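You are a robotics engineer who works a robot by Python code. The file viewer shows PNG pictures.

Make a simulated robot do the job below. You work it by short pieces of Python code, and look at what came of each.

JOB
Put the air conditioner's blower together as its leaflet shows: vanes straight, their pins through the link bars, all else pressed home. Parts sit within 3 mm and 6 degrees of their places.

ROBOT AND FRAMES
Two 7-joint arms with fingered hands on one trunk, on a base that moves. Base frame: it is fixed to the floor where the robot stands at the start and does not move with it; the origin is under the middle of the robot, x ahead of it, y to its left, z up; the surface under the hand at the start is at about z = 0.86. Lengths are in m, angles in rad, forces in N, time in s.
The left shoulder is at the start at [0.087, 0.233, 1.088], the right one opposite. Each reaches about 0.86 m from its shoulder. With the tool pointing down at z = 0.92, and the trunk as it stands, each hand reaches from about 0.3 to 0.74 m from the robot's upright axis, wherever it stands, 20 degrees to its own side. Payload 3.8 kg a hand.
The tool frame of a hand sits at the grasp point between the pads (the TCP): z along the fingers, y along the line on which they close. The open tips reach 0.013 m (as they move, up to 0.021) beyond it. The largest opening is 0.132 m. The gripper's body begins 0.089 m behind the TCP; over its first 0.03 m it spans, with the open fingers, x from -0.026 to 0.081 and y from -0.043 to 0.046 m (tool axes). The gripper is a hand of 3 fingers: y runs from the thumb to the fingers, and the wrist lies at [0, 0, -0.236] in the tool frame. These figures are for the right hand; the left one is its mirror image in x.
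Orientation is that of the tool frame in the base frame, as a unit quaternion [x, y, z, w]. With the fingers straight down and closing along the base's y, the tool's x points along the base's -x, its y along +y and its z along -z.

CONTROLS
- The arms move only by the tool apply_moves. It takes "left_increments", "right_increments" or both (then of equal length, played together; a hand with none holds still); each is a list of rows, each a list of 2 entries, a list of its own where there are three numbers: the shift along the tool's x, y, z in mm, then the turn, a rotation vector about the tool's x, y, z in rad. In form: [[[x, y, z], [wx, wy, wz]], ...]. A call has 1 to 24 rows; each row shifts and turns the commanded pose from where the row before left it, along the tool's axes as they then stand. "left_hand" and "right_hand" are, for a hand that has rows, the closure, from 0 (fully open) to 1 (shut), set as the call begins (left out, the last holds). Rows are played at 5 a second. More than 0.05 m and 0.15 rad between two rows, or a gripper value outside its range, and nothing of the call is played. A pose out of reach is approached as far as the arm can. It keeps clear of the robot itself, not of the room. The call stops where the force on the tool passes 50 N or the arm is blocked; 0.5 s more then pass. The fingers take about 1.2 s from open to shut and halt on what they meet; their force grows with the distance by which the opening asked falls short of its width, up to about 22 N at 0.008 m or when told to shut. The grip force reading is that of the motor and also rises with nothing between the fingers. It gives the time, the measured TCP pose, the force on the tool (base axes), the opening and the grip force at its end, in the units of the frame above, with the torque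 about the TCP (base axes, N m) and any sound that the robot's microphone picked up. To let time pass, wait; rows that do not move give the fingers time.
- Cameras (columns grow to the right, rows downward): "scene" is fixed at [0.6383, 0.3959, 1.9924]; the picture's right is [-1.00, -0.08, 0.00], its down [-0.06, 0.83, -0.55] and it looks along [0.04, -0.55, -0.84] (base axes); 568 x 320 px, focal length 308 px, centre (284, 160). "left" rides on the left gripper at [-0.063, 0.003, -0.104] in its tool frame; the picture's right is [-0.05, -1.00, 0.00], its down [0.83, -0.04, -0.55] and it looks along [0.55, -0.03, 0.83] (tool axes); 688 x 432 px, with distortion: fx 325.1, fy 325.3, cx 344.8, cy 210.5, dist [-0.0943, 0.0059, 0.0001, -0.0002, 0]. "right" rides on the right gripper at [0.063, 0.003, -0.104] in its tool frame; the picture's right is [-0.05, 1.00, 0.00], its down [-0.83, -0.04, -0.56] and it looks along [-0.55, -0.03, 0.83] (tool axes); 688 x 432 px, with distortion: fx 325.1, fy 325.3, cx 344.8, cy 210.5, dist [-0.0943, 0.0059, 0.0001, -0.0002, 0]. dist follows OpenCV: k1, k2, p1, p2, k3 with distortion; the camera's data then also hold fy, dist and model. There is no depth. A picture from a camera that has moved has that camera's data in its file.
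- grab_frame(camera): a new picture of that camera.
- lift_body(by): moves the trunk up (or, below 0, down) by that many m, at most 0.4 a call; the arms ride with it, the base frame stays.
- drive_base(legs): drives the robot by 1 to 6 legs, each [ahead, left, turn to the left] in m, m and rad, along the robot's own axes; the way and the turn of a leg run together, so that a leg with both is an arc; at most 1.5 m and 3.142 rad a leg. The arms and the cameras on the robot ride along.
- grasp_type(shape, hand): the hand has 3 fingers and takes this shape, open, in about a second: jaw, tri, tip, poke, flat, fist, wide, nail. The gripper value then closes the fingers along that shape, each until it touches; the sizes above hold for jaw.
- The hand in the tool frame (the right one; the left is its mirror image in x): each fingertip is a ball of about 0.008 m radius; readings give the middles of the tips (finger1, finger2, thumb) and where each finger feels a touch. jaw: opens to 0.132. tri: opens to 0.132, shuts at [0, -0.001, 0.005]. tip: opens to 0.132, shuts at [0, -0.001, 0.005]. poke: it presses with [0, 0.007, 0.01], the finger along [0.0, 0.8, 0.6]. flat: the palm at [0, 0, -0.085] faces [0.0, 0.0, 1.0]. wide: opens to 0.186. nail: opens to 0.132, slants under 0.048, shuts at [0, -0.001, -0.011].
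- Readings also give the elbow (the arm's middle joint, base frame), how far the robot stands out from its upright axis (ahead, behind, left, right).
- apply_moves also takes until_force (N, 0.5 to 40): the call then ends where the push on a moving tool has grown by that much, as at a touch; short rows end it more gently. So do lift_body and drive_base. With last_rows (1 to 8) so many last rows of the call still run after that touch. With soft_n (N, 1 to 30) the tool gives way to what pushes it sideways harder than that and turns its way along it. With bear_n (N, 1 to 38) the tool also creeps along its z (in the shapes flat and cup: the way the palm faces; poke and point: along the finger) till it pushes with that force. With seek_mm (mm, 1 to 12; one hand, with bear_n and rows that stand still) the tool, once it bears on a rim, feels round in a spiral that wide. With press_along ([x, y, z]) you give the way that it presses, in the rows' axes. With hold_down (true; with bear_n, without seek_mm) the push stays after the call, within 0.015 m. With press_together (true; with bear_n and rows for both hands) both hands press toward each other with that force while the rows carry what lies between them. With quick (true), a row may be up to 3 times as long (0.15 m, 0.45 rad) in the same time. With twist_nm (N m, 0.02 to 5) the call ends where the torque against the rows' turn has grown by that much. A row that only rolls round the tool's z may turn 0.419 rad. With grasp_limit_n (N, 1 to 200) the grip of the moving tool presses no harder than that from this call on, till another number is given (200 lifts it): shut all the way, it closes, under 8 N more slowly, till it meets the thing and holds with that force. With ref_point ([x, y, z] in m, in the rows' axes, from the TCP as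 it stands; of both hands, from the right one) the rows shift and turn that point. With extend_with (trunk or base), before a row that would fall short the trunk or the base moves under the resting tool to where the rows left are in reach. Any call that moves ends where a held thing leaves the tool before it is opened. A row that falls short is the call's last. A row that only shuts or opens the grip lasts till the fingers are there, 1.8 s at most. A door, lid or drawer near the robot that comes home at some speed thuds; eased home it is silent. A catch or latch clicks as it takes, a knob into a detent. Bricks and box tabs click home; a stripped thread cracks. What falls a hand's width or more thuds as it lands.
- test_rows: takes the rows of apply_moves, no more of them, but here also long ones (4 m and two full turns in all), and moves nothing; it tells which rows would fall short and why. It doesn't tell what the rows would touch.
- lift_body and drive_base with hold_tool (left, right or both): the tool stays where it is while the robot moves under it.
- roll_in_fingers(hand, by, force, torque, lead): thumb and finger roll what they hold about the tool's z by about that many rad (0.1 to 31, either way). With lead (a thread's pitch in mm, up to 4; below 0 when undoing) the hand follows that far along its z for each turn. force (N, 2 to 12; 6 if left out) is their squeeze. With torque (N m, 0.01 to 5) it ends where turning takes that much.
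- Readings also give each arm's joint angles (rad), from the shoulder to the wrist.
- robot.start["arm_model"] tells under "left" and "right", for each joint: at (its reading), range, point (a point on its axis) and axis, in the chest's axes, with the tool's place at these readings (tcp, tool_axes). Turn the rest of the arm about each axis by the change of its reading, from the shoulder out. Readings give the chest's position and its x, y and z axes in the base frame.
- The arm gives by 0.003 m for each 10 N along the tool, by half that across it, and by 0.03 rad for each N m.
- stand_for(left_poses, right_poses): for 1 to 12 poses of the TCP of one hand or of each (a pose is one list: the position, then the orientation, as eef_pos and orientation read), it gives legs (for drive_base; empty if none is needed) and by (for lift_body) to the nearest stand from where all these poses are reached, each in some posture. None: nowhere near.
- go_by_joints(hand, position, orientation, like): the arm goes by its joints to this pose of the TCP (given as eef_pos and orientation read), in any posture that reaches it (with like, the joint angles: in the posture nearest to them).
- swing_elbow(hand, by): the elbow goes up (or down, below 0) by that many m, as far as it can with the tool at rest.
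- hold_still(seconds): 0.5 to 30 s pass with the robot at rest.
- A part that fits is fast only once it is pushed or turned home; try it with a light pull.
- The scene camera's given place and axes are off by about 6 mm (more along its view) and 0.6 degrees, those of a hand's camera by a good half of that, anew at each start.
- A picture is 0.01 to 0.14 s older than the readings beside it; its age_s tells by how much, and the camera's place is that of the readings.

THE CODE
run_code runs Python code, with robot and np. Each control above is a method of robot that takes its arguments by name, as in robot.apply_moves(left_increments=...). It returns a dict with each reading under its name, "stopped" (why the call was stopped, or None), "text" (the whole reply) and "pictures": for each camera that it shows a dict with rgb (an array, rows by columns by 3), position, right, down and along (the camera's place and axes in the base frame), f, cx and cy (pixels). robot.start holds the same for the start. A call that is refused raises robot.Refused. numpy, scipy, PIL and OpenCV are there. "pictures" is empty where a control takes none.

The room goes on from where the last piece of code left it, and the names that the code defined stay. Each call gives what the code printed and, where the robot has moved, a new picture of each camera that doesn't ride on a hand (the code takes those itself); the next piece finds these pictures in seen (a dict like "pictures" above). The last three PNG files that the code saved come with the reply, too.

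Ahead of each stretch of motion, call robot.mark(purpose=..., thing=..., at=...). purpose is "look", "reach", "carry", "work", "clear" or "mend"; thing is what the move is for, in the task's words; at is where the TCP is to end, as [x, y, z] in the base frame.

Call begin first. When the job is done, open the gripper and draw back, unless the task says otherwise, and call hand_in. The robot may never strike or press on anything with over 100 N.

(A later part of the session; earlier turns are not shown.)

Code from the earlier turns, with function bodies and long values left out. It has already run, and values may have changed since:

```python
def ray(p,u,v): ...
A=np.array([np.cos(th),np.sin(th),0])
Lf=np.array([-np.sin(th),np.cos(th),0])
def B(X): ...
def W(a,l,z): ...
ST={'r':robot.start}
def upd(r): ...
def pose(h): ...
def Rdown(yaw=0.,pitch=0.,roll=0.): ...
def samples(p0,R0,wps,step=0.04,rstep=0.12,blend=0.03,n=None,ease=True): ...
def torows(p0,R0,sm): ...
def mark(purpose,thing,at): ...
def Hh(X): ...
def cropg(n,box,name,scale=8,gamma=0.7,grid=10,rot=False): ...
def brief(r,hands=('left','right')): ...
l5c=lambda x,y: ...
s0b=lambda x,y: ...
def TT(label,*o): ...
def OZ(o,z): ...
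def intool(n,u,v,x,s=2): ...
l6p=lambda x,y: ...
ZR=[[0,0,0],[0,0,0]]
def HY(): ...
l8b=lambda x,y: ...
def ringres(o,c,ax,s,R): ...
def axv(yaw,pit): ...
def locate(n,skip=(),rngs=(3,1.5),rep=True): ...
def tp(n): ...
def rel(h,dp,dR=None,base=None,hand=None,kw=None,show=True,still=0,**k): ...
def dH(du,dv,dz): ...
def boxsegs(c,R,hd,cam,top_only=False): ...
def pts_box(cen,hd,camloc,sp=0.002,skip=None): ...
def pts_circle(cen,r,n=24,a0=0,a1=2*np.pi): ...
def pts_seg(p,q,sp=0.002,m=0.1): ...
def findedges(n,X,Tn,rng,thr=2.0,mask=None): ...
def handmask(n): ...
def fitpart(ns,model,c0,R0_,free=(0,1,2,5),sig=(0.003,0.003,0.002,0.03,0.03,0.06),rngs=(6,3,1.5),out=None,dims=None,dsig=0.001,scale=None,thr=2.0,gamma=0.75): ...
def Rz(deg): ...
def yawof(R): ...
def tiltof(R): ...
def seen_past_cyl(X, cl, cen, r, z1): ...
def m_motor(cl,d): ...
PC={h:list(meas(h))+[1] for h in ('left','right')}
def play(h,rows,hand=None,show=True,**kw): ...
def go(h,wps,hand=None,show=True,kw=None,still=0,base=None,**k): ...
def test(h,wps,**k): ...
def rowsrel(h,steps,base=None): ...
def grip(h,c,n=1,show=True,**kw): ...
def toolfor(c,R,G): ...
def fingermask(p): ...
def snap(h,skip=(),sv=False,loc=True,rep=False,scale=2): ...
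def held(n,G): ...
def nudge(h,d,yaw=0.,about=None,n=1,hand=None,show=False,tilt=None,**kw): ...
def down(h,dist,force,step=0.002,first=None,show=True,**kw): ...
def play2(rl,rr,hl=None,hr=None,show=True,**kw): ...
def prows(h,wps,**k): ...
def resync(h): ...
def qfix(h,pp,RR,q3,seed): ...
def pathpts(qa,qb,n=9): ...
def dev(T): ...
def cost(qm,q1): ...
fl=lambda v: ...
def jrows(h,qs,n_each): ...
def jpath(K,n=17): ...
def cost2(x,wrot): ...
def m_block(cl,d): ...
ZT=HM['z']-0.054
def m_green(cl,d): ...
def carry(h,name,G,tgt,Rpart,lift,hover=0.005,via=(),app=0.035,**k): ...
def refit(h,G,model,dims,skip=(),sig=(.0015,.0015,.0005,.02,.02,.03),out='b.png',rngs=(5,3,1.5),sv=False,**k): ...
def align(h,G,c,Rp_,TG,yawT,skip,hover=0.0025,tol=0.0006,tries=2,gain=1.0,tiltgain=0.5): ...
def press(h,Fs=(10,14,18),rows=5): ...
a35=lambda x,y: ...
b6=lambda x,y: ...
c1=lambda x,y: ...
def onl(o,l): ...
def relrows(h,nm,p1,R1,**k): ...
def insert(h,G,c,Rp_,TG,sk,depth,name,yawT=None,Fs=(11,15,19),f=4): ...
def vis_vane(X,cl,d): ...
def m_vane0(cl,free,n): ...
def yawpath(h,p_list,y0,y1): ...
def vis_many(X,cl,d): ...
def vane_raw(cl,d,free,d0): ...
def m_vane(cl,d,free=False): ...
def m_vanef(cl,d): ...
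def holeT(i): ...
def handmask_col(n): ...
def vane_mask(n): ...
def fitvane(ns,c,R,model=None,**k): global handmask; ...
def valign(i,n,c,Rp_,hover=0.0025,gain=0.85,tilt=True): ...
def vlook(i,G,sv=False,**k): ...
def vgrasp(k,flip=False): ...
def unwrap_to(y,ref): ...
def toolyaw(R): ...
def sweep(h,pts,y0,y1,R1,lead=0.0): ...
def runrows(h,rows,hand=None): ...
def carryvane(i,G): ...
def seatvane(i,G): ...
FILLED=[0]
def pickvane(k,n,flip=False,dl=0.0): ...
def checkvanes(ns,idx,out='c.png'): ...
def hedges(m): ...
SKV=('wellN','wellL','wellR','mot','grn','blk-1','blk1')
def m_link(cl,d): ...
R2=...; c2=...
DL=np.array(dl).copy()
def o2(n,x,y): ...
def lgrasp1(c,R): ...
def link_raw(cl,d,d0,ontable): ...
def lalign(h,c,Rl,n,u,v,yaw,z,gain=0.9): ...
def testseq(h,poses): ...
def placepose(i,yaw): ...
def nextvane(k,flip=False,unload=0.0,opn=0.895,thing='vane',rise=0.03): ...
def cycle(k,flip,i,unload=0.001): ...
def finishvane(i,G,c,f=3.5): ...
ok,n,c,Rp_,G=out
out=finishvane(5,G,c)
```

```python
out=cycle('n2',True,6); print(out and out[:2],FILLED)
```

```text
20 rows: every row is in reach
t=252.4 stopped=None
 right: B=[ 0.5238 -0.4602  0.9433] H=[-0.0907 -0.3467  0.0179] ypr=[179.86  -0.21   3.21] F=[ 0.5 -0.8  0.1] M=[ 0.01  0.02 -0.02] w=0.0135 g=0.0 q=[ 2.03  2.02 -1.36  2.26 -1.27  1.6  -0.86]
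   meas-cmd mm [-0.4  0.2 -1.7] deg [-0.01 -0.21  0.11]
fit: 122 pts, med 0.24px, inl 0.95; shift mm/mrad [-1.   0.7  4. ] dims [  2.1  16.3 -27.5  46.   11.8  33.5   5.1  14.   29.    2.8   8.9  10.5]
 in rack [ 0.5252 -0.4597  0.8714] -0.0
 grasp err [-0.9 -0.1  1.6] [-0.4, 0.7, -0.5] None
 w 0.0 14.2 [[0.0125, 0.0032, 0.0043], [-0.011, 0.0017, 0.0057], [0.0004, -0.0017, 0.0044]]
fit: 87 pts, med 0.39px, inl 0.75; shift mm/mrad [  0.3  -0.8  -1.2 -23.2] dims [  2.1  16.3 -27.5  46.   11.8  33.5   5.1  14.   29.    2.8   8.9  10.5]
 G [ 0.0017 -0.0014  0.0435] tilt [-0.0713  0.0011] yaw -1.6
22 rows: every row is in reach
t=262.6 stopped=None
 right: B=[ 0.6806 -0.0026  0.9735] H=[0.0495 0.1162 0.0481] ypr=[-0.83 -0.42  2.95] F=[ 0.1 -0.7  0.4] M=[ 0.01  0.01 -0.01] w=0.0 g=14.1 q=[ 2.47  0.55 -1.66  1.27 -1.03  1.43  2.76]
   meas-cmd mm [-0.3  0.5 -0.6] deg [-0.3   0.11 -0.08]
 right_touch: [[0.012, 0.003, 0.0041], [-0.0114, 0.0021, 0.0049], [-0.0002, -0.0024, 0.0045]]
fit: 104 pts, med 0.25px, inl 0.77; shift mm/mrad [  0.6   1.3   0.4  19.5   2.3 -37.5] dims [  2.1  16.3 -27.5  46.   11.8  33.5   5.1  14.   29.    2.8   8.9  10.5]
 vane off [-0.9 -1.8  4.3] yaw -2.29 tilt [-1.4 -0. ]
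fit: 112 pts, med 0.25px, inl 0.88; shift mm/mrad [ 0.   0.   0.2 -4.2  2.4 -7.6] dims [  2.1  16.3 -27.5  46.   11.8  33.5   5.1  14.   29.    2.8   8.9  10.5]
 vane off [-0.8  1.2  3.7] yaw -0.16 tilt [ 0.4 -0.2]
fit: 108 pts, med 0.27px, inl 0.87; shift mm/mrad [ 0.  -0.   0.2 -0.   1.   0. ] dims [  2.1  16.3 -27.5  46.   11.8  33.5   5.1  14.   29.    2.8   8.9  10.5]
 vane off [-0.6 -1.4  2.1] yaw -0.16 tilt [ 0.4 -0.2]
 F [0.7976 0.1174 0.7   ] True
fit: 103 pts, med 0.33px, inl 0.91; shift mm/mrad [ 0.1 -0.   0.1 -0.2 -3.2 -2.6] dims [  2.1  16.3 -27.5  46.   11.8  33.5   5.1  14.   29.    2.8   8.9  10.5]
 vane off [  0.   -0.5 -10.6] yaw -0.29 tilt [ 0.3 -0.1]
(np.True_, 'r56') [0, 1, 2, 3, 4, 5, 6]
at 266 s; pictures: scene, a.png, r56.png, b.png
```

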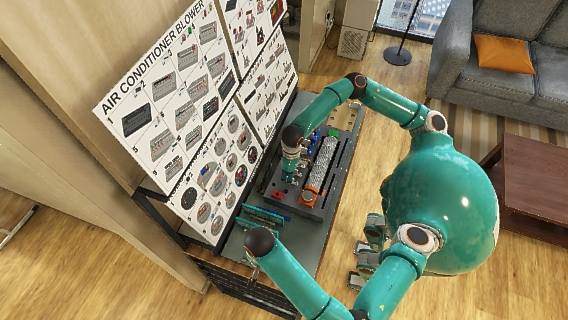

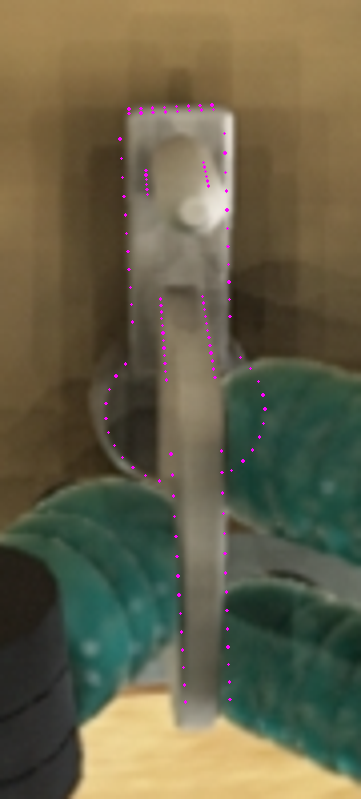

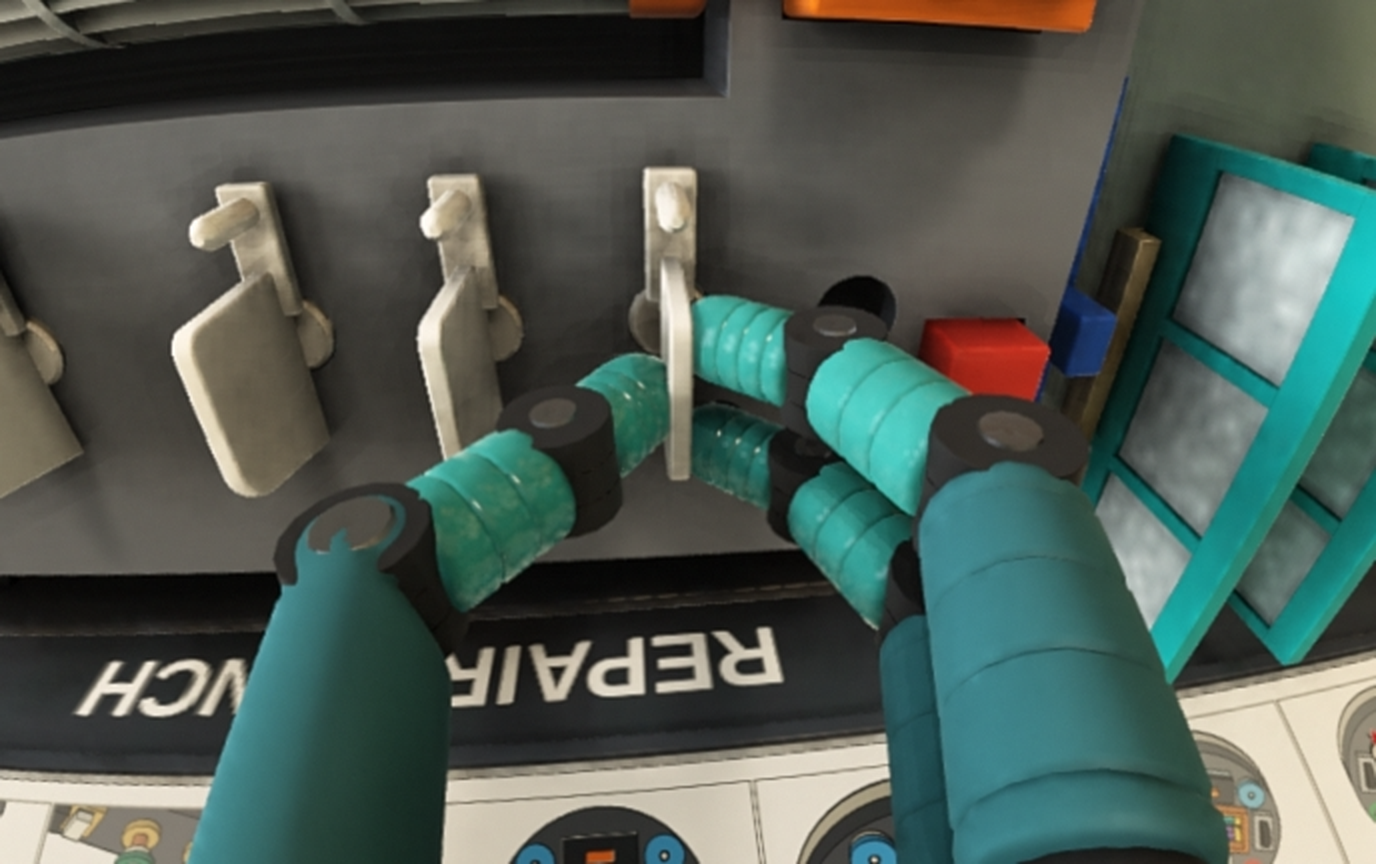

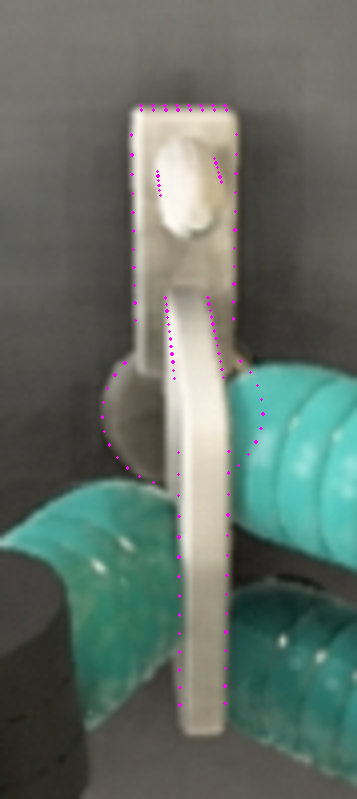

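```python
res=checkvanes(['r56'],[4,5],out=None)
out=cycle('n3',False,7,unload=0.0); print(out and out[:2],FILLED)
```

```text
fit: 134 pts, med 0.31px, inl 0.92; shift mm/mrad [ -0.3   0.5   0.  -20.6] dims [  2.1  16.3 -27.5  46.   11.8  33.5   5.1  14.   29.    2.8   8.9  10.5]
  vane 4 off [  0.3  -0.5 -11.2] yaw -1.2 pin [0.0192 0.0331 0.0028] dv mm 0.1
fit: 115 pts, med 0.35px, inl 0.83; shift mm/mrad [-0.6  0.1 -0.   6.4] dims [  2.1  16.3 -27.5  46.   11.8  33.5   5.1  14.   29.    2.8   8.9  10.5]
  vane 5 off [  0.6  -0.1 -11.2] yaw 0.4 pin [0.0195 0.0748 0.0028] dv mm -0.3
20 rows: every row is in reach
t=271.7 stopped=None
 right: B=[ 0.5243 -0.5117  0.9442] H=[-0.0883 -0.3982  0.0188] ypr=[-0.71 -0.01  3.35] F=[-0.2  0.3  0.1] M=[-0.01 -0.04  0.02] w=0.0129 g=0.0 q=[ 2.4   2.14 -1.77  2.1  -1.27  1.63  2.03]
   meas-cmd mm [ 0.4 -1.2 -0.8] deg [ 0.15  0.01 -0.09]
fit: 108 pts, med 0.14px, inl 0.96; shift mm/mrad [0.7 1.2 2. ] dims [  2.1  16.3 -27.5  46.   11.8  33.5   5.1  14.   29.    2.8   8.9  10.5]
 in rack [ 0.5265 -0.5093  0.8714] -0.5
 grasp err [-0.4  1.5  0.6] [0.0, -0.6, -0.4] None
 w 0.0 14.1 [[0.0119, 0.0016, 0.0052], [-0.0117, 0.0009, 0.0051], [0.0003, -0.0022, 0.0036]]
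fit: 58 pts, med 0.27px, inl 0.71; shift mm/mrad [  0.1  -0.5 -11.5 -25.2] dims [  2.1  16.3 -27.5  46.   11.8  33.5   5.1  14.   29.    2.8   8.9  10.5]
 G [-0.0024 -0.0031  0.0443] tilt [-0.6602  0.0155] yaw -2.1
22 rows: every row is in reach
t=281.6 stopped=None
 right: B=[0.6831 0.0393 0.9742] H=[0.0505 0.1581 0.0488] ypr=[179.29  -0.36   4.12] F=[-0.   1.1 -1. ] M=[-0.03  0.    0.  ] w=0.0 g=13.9 q=[ 2.37  0.3  -1.44  0.96 -1.27  1.7  -0.38]
   meas-cmd mm [-0.5 -0.2 -1.4] deg [-0.1  -0.33 -0.04]
 right_touch: [[0.0119, 0.0014, 0.0056], [-0.0114, 0.0005, 0.0049], [0.0001, -0.0024, 0.0045]]
fit: 71 pts, med 0.33px, inl 0.73; shift mm/mrad [  0.2  -0.2   0.2 -10.4  -2.7 -13.1] dims [  2.1  16.3 -27.5  46.   11.8  33.5   5.1  14.   29.    2.8   8.9  10.5]
 vane off [ 0.1 -1.7  4.4] yaw -0.74 tilt [ 0.5 -0.2]
fit: 70 pts, med 0.24px, inl 0.79; shift mm/mrad [ 0.  -0.2  0.1 -4.9 -2.7 -1.9] dims [  2.1  16.3 -27.5  46.   11.8  33.5   5.1  14.   29.    2.8   8.9  10.5]
 vane off [-1.1 -0.   2.5] yaw 0.03 tilt [0.7 0.4]
fit: 69 pts, med 0.34px, inl 0.70; shift mm/mrad [ 0.  -0.1  0.1 -3.6 -2.2 -0.6] dims [  2.1  16.3 -27.5  46.   11.8  33.5   5.1  14.   29.    2.8   8.9  10.5]
 vane off [-0.1  0.4  2.6] yaw -0.11 tilt [0.5 0.3]
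 F [-0.8405 -0.3369  0.4   ] False
fit: 63 pts, med 0.23px, inl 0.87; shift mm/mrad [ 0.3  0.2  0.   5.9  0.5 -0.3] dims [  2.1  16.3 -27.5  46.   11.8  33.5   5.1  14.   29.    2.8   8.9  10.5]
 vane off [  0.1   0.5 -12.6] yaw -0.1 tilt [0.1 0.4]
(np.True_, 'r62') [0, 1, 2, 3, 4, 5, 6, 7]
at 285 s; pictures: scene, a.png, r62.png, b.png
```

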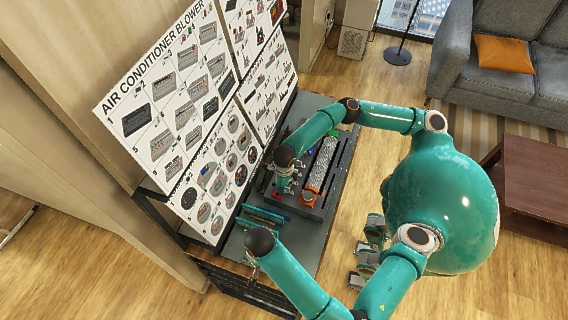

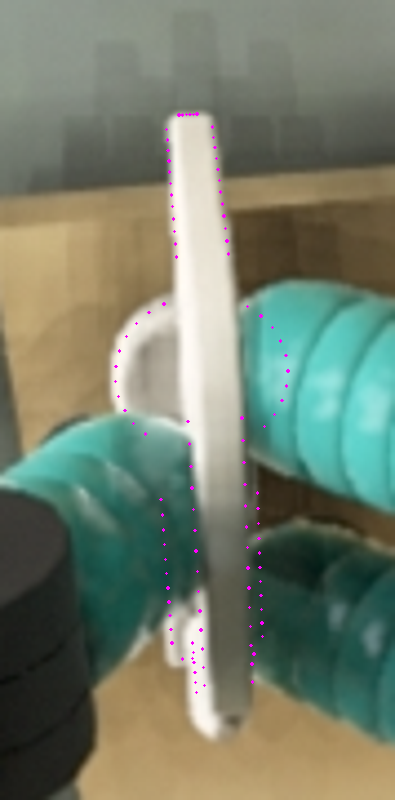

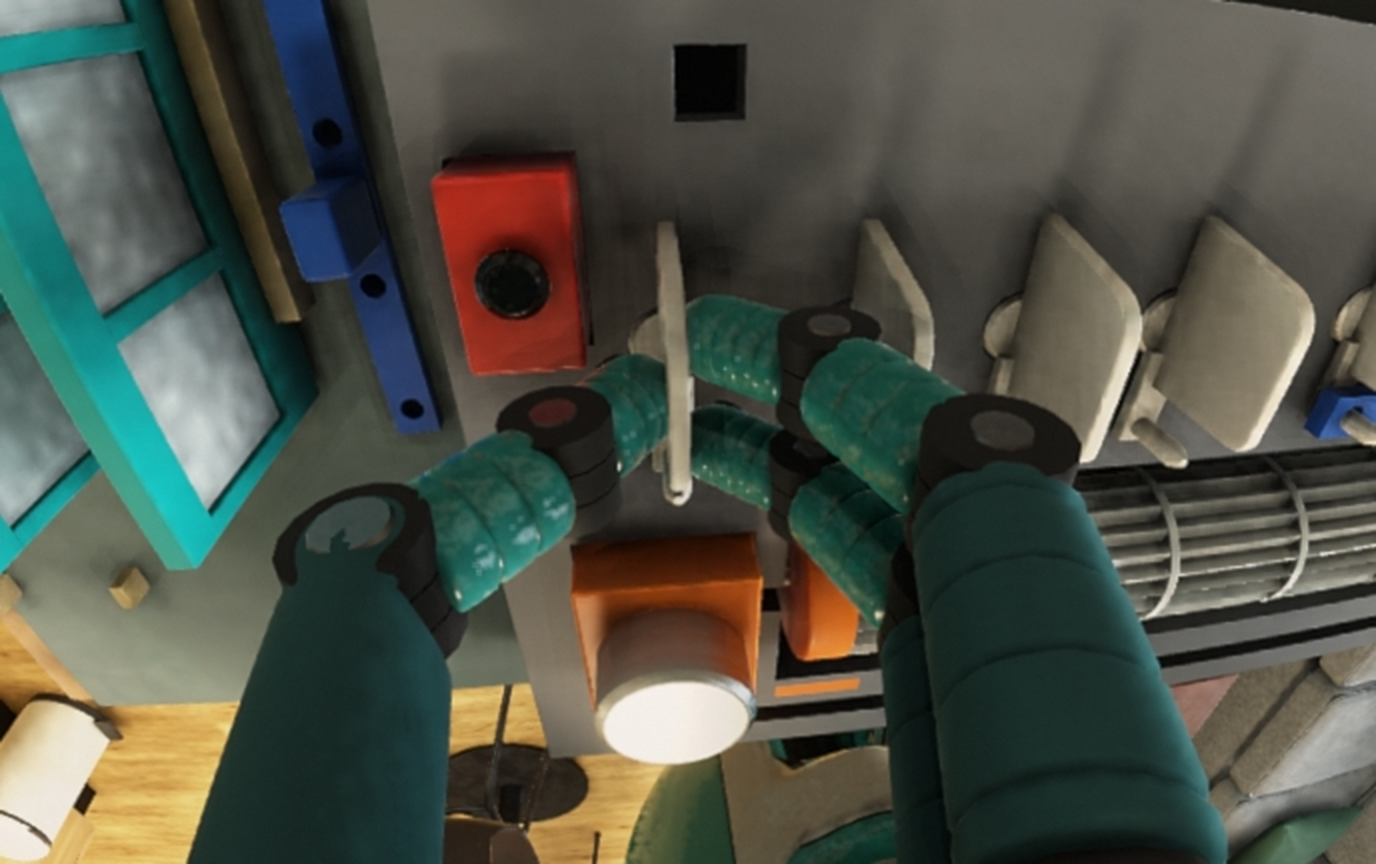

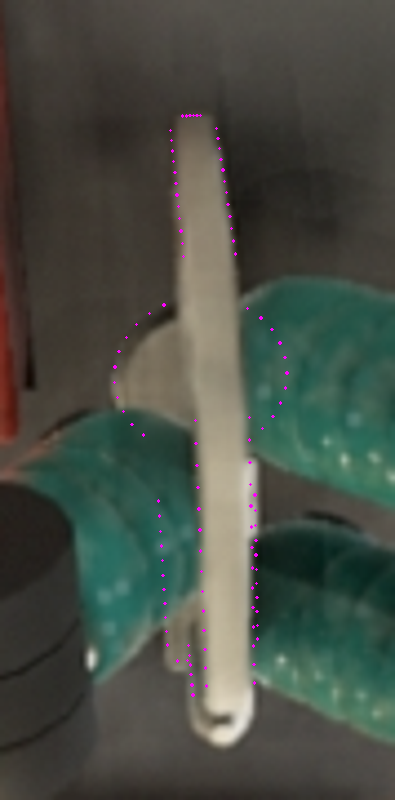

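```python
print(B(pose('left')[0]),ST['r']['left_fingertips'])
mark('reach','link bar',c2+[0,0,0.03])
r=upd(robot.grasp_type(shape='tip',hand='left')); brief(r,('left',)); print(r['left_fingertips'])
n=snap('left',loc=False,sv=True); print(n)
```

```text
[0.6404 0.3514 1.0259] [[-0.0125, 0.0261, 0.0045], [0.0115, 0.0267, 0.0051], [0.0, -0.0263, 0.0043]]
t=285.6 stopped=None
 left: B=[0.6405 0.3514 1.0259] H=[-0.0034  0.4685  0.1005] ypr=[88.09  0.2   0.28] F=[ 0.4  0.5 -0.2] M=[ 0.   -0.01  0.02] w=0.1318 g=0.1 q=[ 2.01  1.69 -1.17  1.61 -1.29  1.86  0.4 ]
 right_touch: [[0.0117, 0.0019, 0.0051], [-0.0115, 0.0017, 0.005], [0.001, -0.0021, 0.0038]]
[[-0.0126, 0.0729, 0.0064], [0.012, 0.0731, 0.0057], [-0.0002, -0.0734, 0.005]]
l46
at 286 s; pictures: scene, l46.png
```

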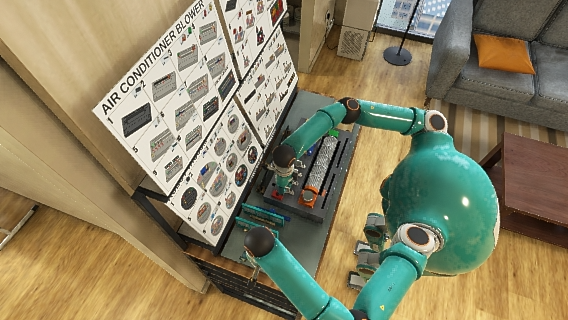

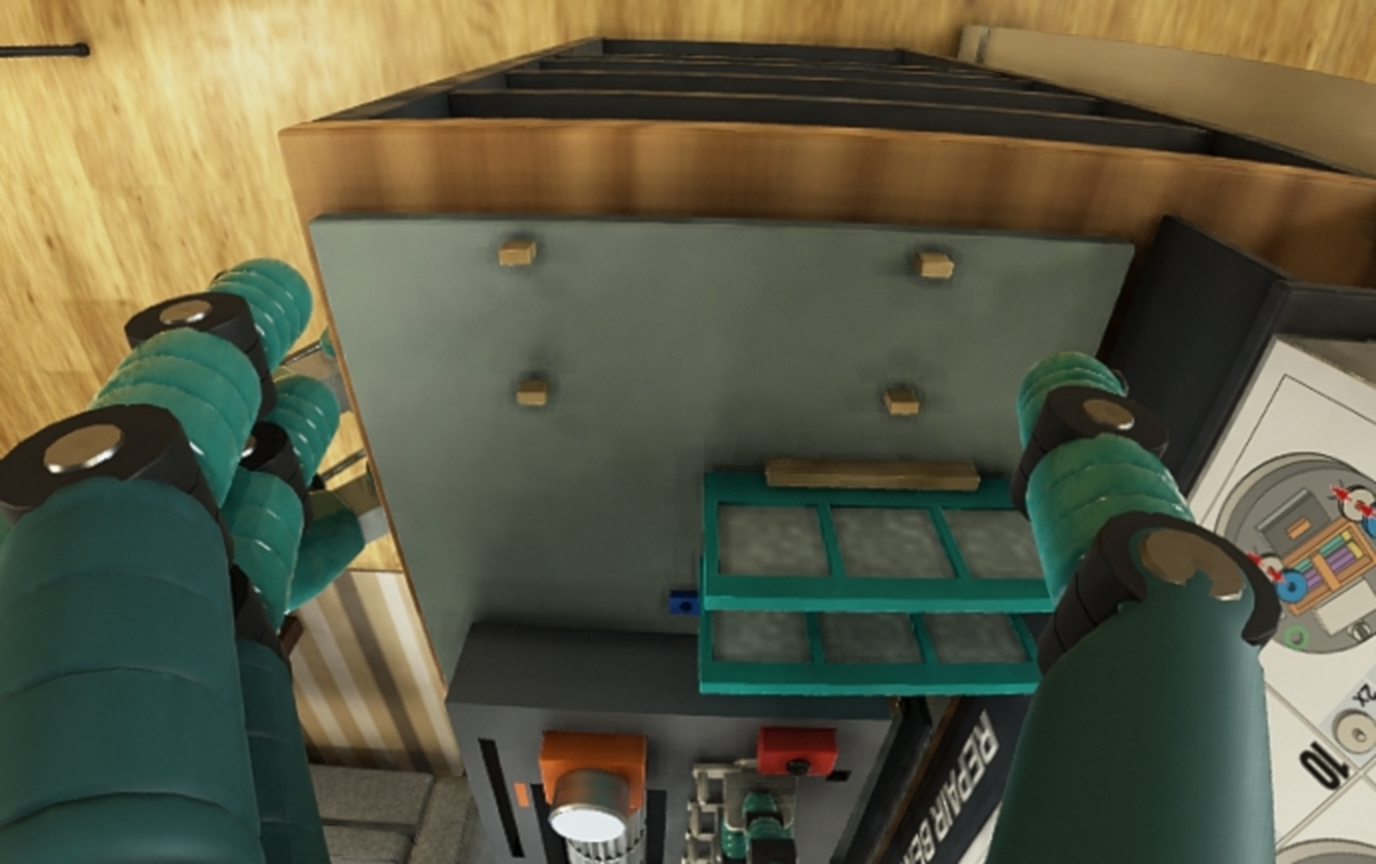

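```python
c,R,dm=fitpart(['r62'],m_link,c2,R2,free=(0,1,5),sig=(.002,.002,.001,.02,.02,.03),dims=DL,dsig=0.00002,rngs=(4,2,1.5),out='a.png'); print(B(c),yawof(R))
if np.linalg.norm(c-c2)<0.003: c2,R2=c,R
resync('left')
p0,R0=PC['right'][:2]; park=W(0.68,-0.42,1.03)
wr=[(p0+[0,0,0.04],R0),(park,Rdown(90))]
hv=c2+[0,0,0.0]; hv=np.r_[c2[:2],0.985]; Rg=Rdown(yawof(R2)+90)
wl=[(hv+[0,0,0.02]+0.03*Lf,Rg),(hv,Rg)]
if test('right',wr,n=20) and test('left',wl+[(np.r_[c2[:2],0.90],Rg)],n=14):
    mark('clear','vane',park)
    play('right',[ZR]*2,0.895,show=False)
    rr=prows('right',wr,blend=0.012,step=0.038,rstep=0.125); rl=prows('left',wl,blend=0.02,step=0.03)
    rl=[ZR]*(len(rr)-len(rl))+rl; print(len(rr),len(rl))
    mark('reach','link bar',hv)
    r=play2(rl,rr,hl=0.74); print(r['left_fingertips'])
    SK2=SKV+tuple('h%d'%j for j in FILLED)
    n=snap('left',skip=SK2,sv=True,rep=True); print(n)
```

```text
fit: 189 pts, med 0.11px, inl 0.95; shift mm/mrad [-0.2 -0.1 -1.6] dims [72.1  7.   5.8 10.1 29.5  3.5 21.1]
[0.7051 0.1233 0.8714] -0.3813916053019765
20 rows: every row is in reach
14 rows: left hand would fall short: row 10, 11, 12, 14 (row 10: the arm would meet the other arm; short by 0.011 m and 0.0 rad; the last pose is in reach with the trunk moved by 0.1 m; with extend_with the robot looks for a place from which the rows are in reach)
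left fingertips at the last pose, as now bent (base frame): [[0.645, -0.038, 0.894], [0.638, -0.061, 0.894], [0.782, -0.089, 0.895]]
at 286 s; pictures: scene, a.png
```

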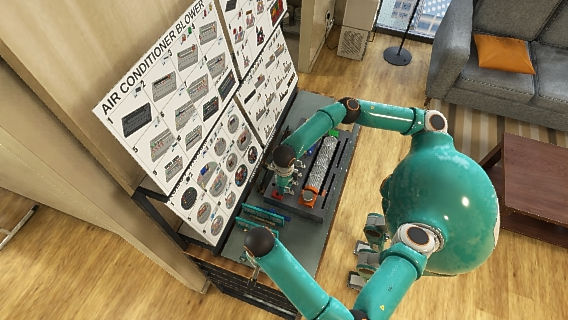

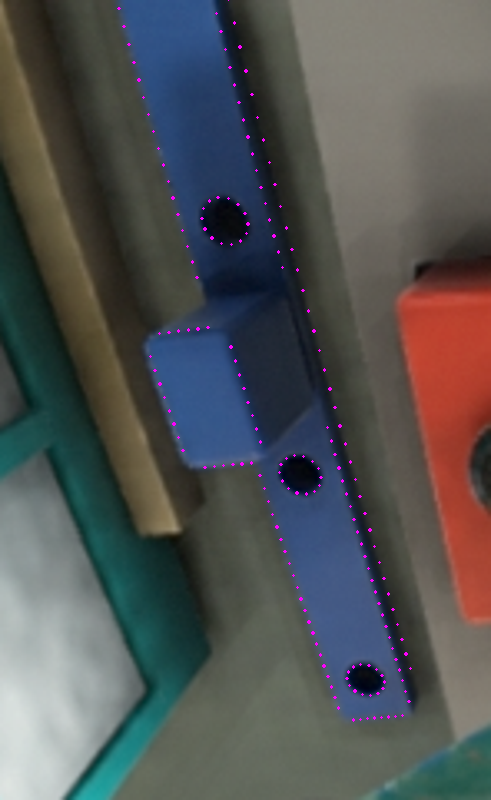

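```python
rr=prows('right',wr,blend=0.012,step=0.038,rstep=0.125); rl=prows('left',wl,blend=0.02,step=0.03)
rl=[ZR]*(len(rr)-len(rl))+rl; print(len(rr),len(rl))
tr=robot.test_rows(left_increments=rl,right_increments=rr); print(tr['text'])
if 'every row' in tr['text']:
    mark('clear','vane',park)
    play('right',[ZR]*2,0.895,show=False)
    mark('reach','link bar',hv)
    r=play2(rl,rr,hl=0.74); print(r['left_fingertips'])
    SK2=SKV+tuple('h%d'%j for j in FILLED)
    n=snap('left',skip=SK2,sv=True,rep=True); print(n)
```

```text
16 16
every row is in reach
left fingertips at the last pose, as now bent (base frame): [[0.645, -0.038, 0.979], [0.639, -0.061, 0.979], [0.782, -0.09, 0.98]]
right fingertips at the last pose, as now bent (base frame): [[0.532, -0.594, 1.025], [0.539, -0.572, 1.025], [0.55, -0.587, 1.026]]
t=290.7 stopped=None
 left: B=[0.7052 0.1234 0.9858] H=[0.0695 0.243  0.0604] ypr=[89.65 -0.07  0.48] F=[-0.1  0.8  0.1] M=[ 0.   -0.01  0.03] w=0.0342 g=0.2 q=[ 2.09  1.15 -1.22  1.58 -1.34  1.76  0.92]
   meas-cmd mm [0.  0.2 0.8] deg [-0.06  0.48  0.03]
 right: B=[ 0.678  -0.4183  1.0319] H=[ 0.062  -0.2994  0.1065] ypr=[89.81  0.07  0.09] F=[-0.2  0.7  1.5] M=[ 0.   -0.01 -0.01] w=0.0133 g=0.1 q=[ 2.36  1.52 -1.56  1.6  -1.2   1.75  0.59]
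   meas-cmd mm [-2.   1.7  1.9] deg [ 0.07  0.09 -0.19]
[[-0.0116, 0.0256, 0.0058], [0.0122, 0.0237, 0.005], [0.0002, -0.0264, 0.0035]]
l47 edges 111 med 0.1 corr vs mean reading mm [-0.5  0.2 -0.9] mrad [ 0.8 -0.3 -1. ]
l47
at 291 s; pictures: scene, l47.png
```

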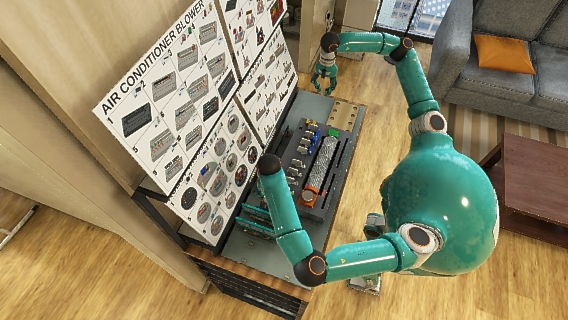

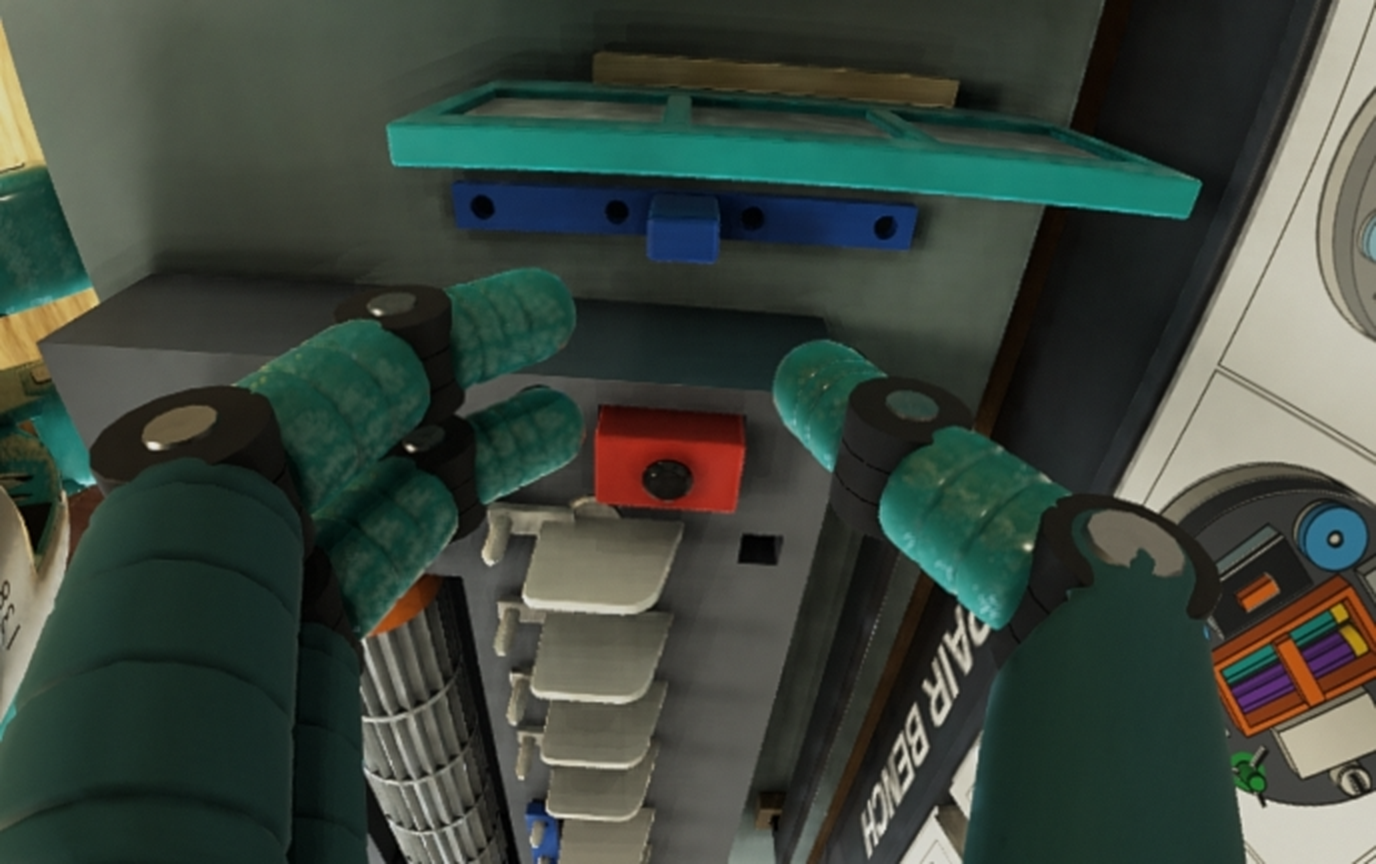

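```python
c,R,dm=fitpart(['l47','r62'],m_link,c2,R2,free=(0,1,5),sig=(.002,.002,.001,.02,.02,.03),dims=DL,dsig=0.00002,rngs=(4,2,1.5),out=None); print(B(c),yawof(R))
c,R,dm=fitpart(['l47'],m_link,c2,R2,free=(0,1,5),sig=(.002,.002,.001,.02,.02,.03),dims=DL,dsig=0.00002,rngs=(4,2,1.5),out=None); print(B(c),yawof(R))
t,Rt=tp('l47')
def tray(n,x,y):
    o,d=ray(*o2(n,x,y)); t,Rt=tp(n); return Rt.inv().apply(o-t),Rt.inv().apply(d)
oa,da=tray('l47',391,305); ob,db=tray('l47',422,437)
M=np.c_[da,-db]; s=np.linalg.lstsq(M,(ob-oa)-np.array([0.024,-0.001,0]),rcond=None)[0]; print('distal disc face',oa+s[0]*da,ob+s[1]*db)
o,d=tray('l47',180,427)
for x in (-0.022,-0.024,-0.026,-0.028): print('knuckle if x=',x,o+d*(x-o[0])/d[0])
TT('rail top corner (housing side, near end)',o2('r62',300,321),o2('r56',1135,227))
TT('rail top corner (filter side, near end)',o2('r62',278,323),o2('r56',1160,239))
TT('filter2 top near corner housing side',o2('r62',200,568),o2('l47',392,165))
TT('filter2 top near corner outer',o2('r62',165,568),o2('l47',387,126))
cropg('r62',[100,100,200,200],'a.png',scale=7); cropg('r56',[520,80,620,180],'b.png',scale=7)
```

```text
fit: 422 pts, med 0.13px, inl 0.93; shift mm/mrad [-0.  -0.   1.3] dims [72.1  7.   5.8 10.1 29.5  3.5 21.1]
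[0.7051 0.1232 0.8714] -0.3075870866956028
fit: 231 pts, med 0.13px, inl 0.94; shift mm/mrad [-0.  -0.1  2.4] dims [72.1  7.   5.8 10.1 29.5  3.5 21.1]
[0.7051 0.1232 0.8714] -0.24418480700286327
distal disc face [-0.0169  0.0427 -0.006 ] [ 0.0071  0.0421 -0.0062]
knuckle if x= -0.022 [-0.022   0.047  -0.0465]
knuckle if x= -0.024 [-0.024   0.0443 -0.0493]
knuckle if x= -0.026 [-0.026   0.0416 -0.052 ]
knuckle if x= -0.028 [-0.028   0.039  -0.0548]
rail top corner (housing side, near end) [0.6763 0.1474 0.8771] [0.9 0.9]
rail top corner (filter side, near end) [0.6783 0.1515 0.8832] [0. 0.]
filter2 top near corner housing side [0.6484 0.1525 0.9507] [0.2 0.2]
filter2 top near corner outer [0.6496 0.16   0.9516] [0.6 0.6]
at 291 s; pictures: a.png, b.png
```

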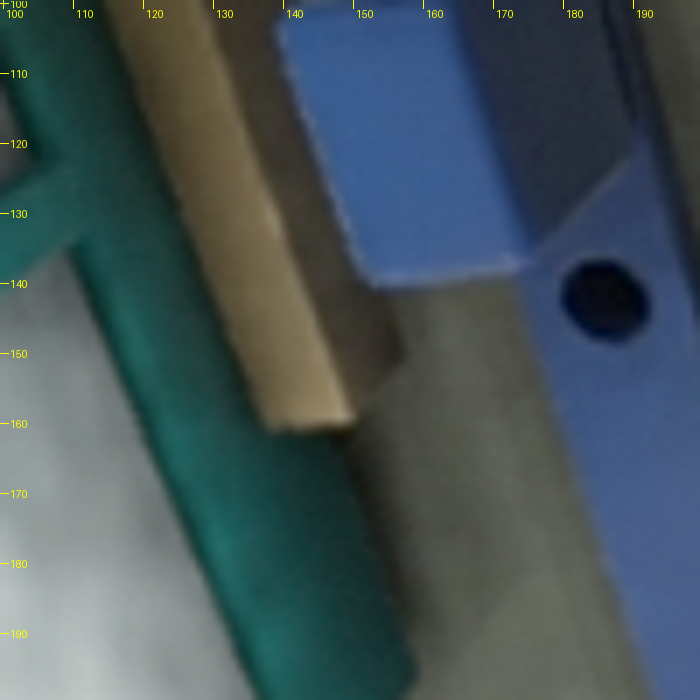

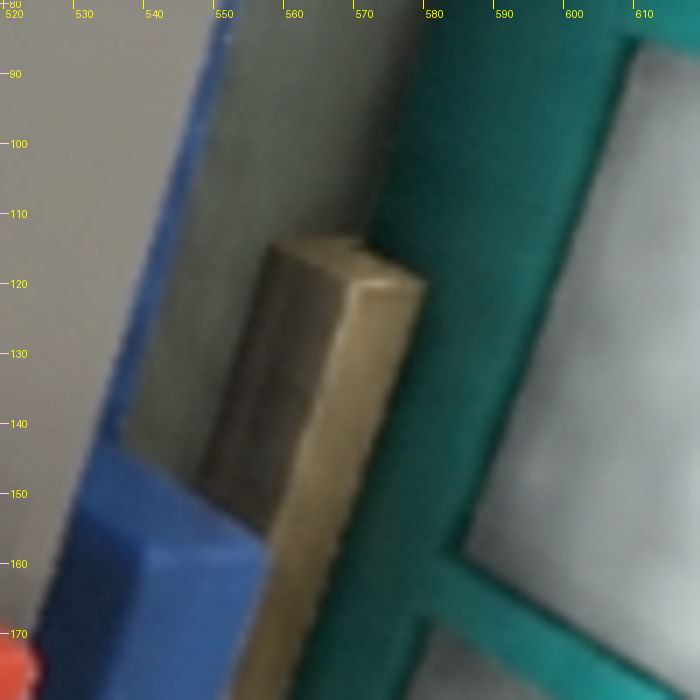

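```python
c2,R2=c,R
print('mat corner',OZ(o2('l46',313,222),ZT),OZ(o2('l46',450,660),ZT),'pegs',[np.round(OZ(o2('l46',x,y),ZT+0.008),3) for x,y in ((517,250),(533,392),(901,402))])
Rg=Rdown(yawof(R2)+90,4,0); pg=c2+[0,0,0.0245]+0.0014*A-Rg.apply([0,0,0.005])
t,Rt=tp('l47'); p0,R0=PC['left'][:2]; off=p0-t; Rc=(Rg*Rt.inv())*R0
wl=[(pg+off-Rg.apply([0,0,0.055]),Rc),(pg+off,Rc)]
mark('reach','link bar',pg)
r=runrows('left',prows('left',wl,n=7,blend=0.008))
n=snap('left',skip=SK2,sv=True,rep=True); t,R=tp(n); e=R.inv().apply(pg-t)*1000; print(n,' grasp err',np.round(e,1),r['left_ft_force'],r.get('left_touch'))
```

```text
mat corner [0.4912 0.3353 0.8714] [0.4947 0.0596 0.8714] pegs [array([0.575, 0.326, 0.879]), array([0.574, 0.263, 0.879]), array([0.736, 0.261, 0.879])]
t=292.4 stopped=None
 left: B=[0.7055 0.1206 0.9037] H=[ 0.0699  0.2402 -0.0217] ypr=[89.58  4.31 -0.38] F=[-1.4  0.1 -0.2] M=[ 0.01 -0.01  0.01] w=0.0342 g=0.1 q=[ 1.98  1.12 -1.28  1.66 -1.48  1.66  0.98]
   meas-cmd mm [-1.3 -2.1  1.8] deg [ 0.27 -0.1  -0.26]
l48 edges 33 med 0.14 corr vs mean reading mm [-0.4  0.6 -1. ] mrad [ 0.3  0.1 -0.1]
l48  grasp err [-1.  -1.2  1.6] [-1.3, 0.5, -0.2] None
at 292 s; pictures: scene, l48.png
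```

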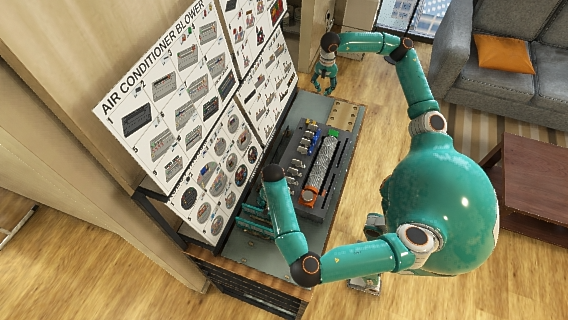

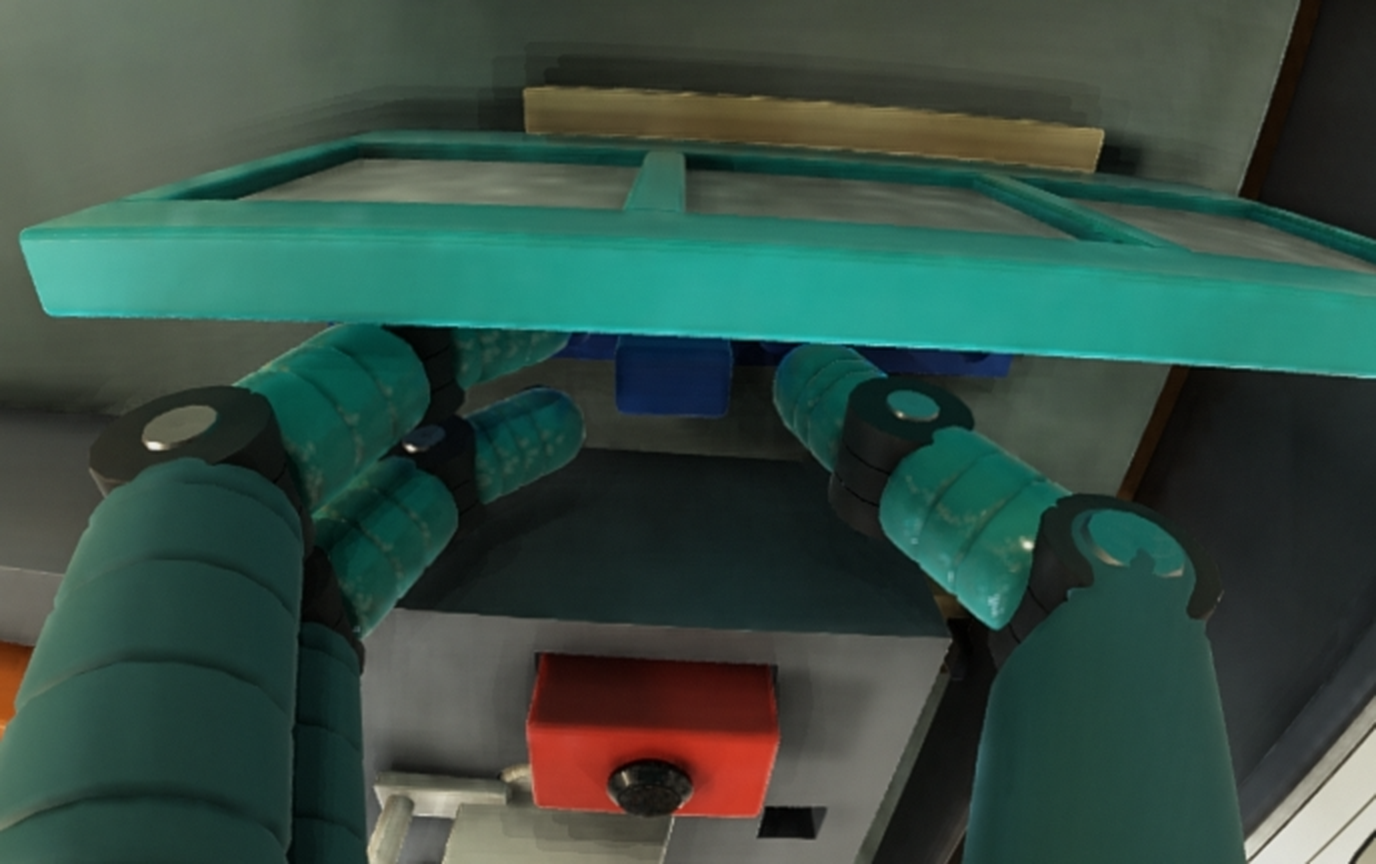

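```python
r=play('left',[[fl(e*0.8),[0,0,0]]]+[ZR]*4,1.0,show=True,grasp_limit_n=6); print(r['left_fingertips'],r.get('left_touch'))
n=snap('left',skip=SK2,sv=True,rep=True); print(n)
```

```text
t=293.8 stopped=None
 left: B=[0.7069 0.1236 0.9028] H=[ 0.0712  0.2432 -0.0226] ypr=[89.58  4.31 -0.38] F=[ 0.4  0.1 -0.2] M=[ 0.01  0.   -0.02] w=0.0153 g=5.7 q=[ 1.97  1.12 -1.28  1.66 -1.48  1.66  0.97]
   meas-cmd mm [-0.5  0.7  1.4] deg [ 0.22 -0.08 -0.21]
 left_mean force: [-0.19, 0.09, 0.23] | left_touch: [[-0.0065, 0.0125, 0.0055], [0.0069, 0.0118, 0.0057], [-0.0004, -0.0072, 0.0043]] | right_mean force: [0.11, -0.32, -0.31]
[[-0.0121, 0.0152, 0.005], [0.0118, 0.0159, 0.0047], [-0.0004, -0.0145, 0.0039]] [[-0.0065, 0.0125, 0.0055], [0.0069, 0.0118, 0.0057], [-0.0004, -0.0072, 0.0043]]
l49 edges 29 med 0.17 corr vs mean reading mm [-0.5  0.4 -0.9] mrad [ 0.3  0.1 -0.3]
l49
at 294 s; pictures: scene, l49.png
```

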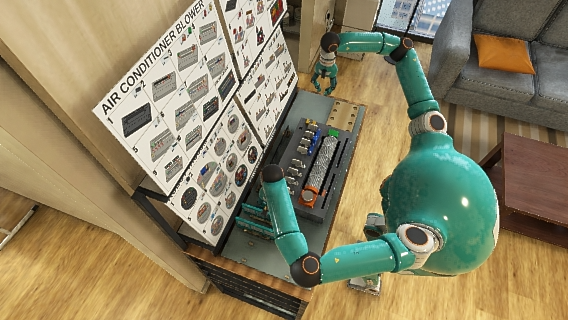

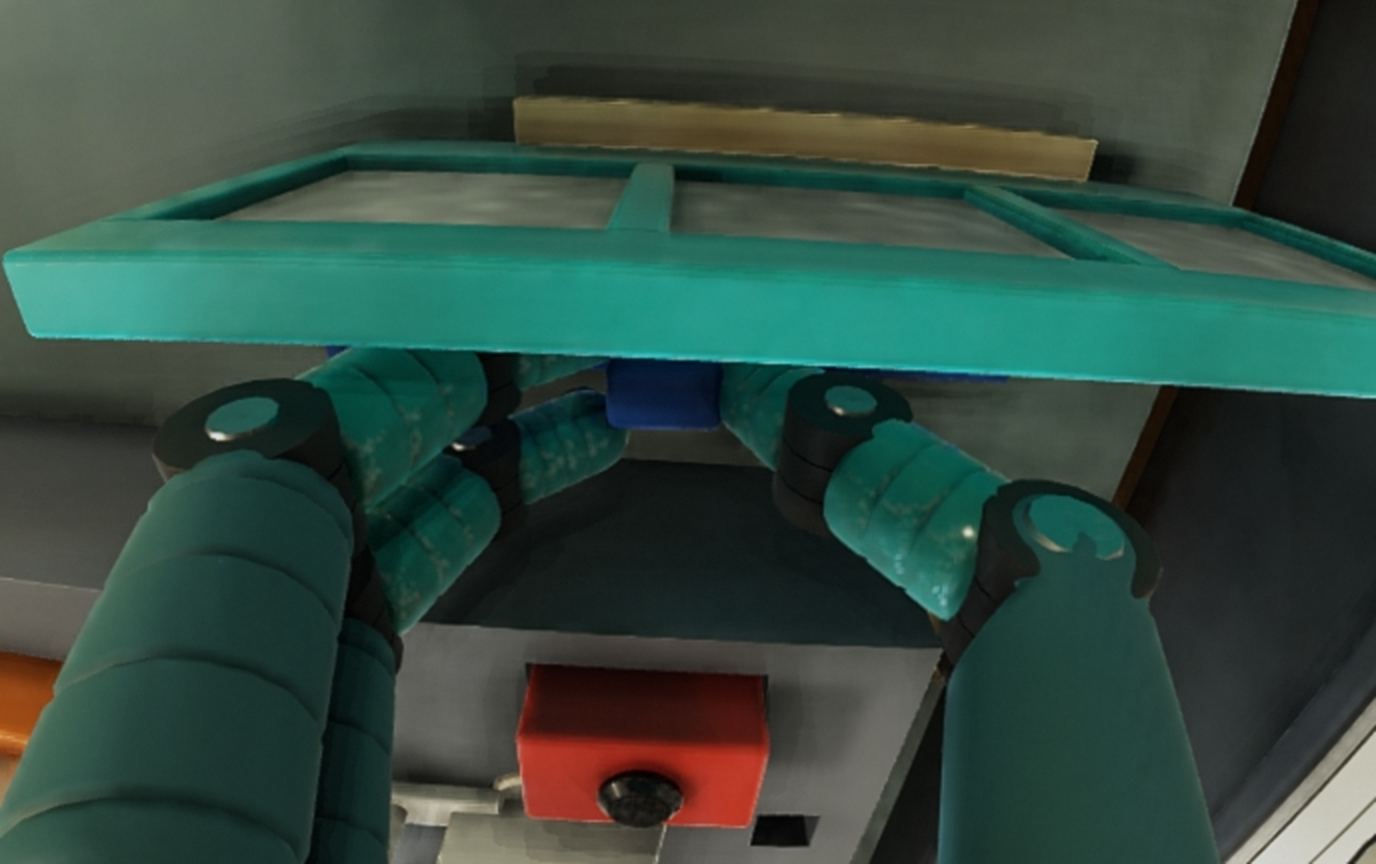

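```python
p0,R0=PC['left'][:2]; b0=B(pose('left')[0])
def rel(a,l,dz): return p0+W(a-b0[0],l-b0[1],dz)
wl=[(p0+[0,0,0.007],R0),(rel(0.58,0.128,0.007),R0),(rel(0.560,0.160,0.005),R0),(rel(0.560,0.160,0.002),R0)]
if test('left',wl,n=10):
    mark('carry','link bar',wl[-1][0]-[0,0,0.002])
    p1=p0+[0,0,0.004]
    sm=[(p1,R0)]+samples(p1,R0,wl,n=9,blend=0.006)
    r=runrows('left',torows(p0,R0,sm))
    n=snap('left',skip=SK2,sv=True,rep=True); print(n)
    t,R=tp(n); c0=t+(c2-tp('l49')[0])
    c,Rl,dm=fitpart([n],m_link,c0,R2,free=(0,1,2,3,4,5),sig=(.002,.002,.001,.05,.02,.05),dims=DL,dsig=0.00002,rngs=(8,5,3,2,1.5),out='a.png'); print(B(c),yawof(Rl),tiltof(Rl))
```

```text
10 rows: every row is in reach
t=296.3 stopped=None
 left: B=[0.5615 0.1587 0.9026] H=[-0.0754  0.2731 -0.0228] ypr=[89.63  4.11 -0.08] F=[-0.2  0.  -0.5] M=[-0.02  0.    0.  ] w=0.0152 g=5.8 q=[ 1.91  1.46 -1.22  2.27 -1.38  1.6   1.24]
   meas-cmd mm [ 1.  -0.6 -0.8] deg [ 0.02  0.22 -0.13]
 left_touch: [[-0.0059, 0.012, 0.006], [0.007, 0.0122, 0.005], [-0.0004, -0.0087, 0.0038]]
l50 edges 33 med 0.16 corr vs mean reading mm [-0.3  0.2 -0.2] mrad [ 0.  -0.3 -0.4]
l50
fit: 99 pts, med 0.13px, inl 0.97; shift mm/mrad [  0.5  -0.3   0.9 -16.8  -8.   29.3] dims [72.1  7.   5.8 10.1 29.5  3.6 21.1]
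[0.5594 0.1579 0.8733] 1.436735815561648 [-0.9558 -0.4656]
at 296 s; pictures: scene, l50.png, a.png
```

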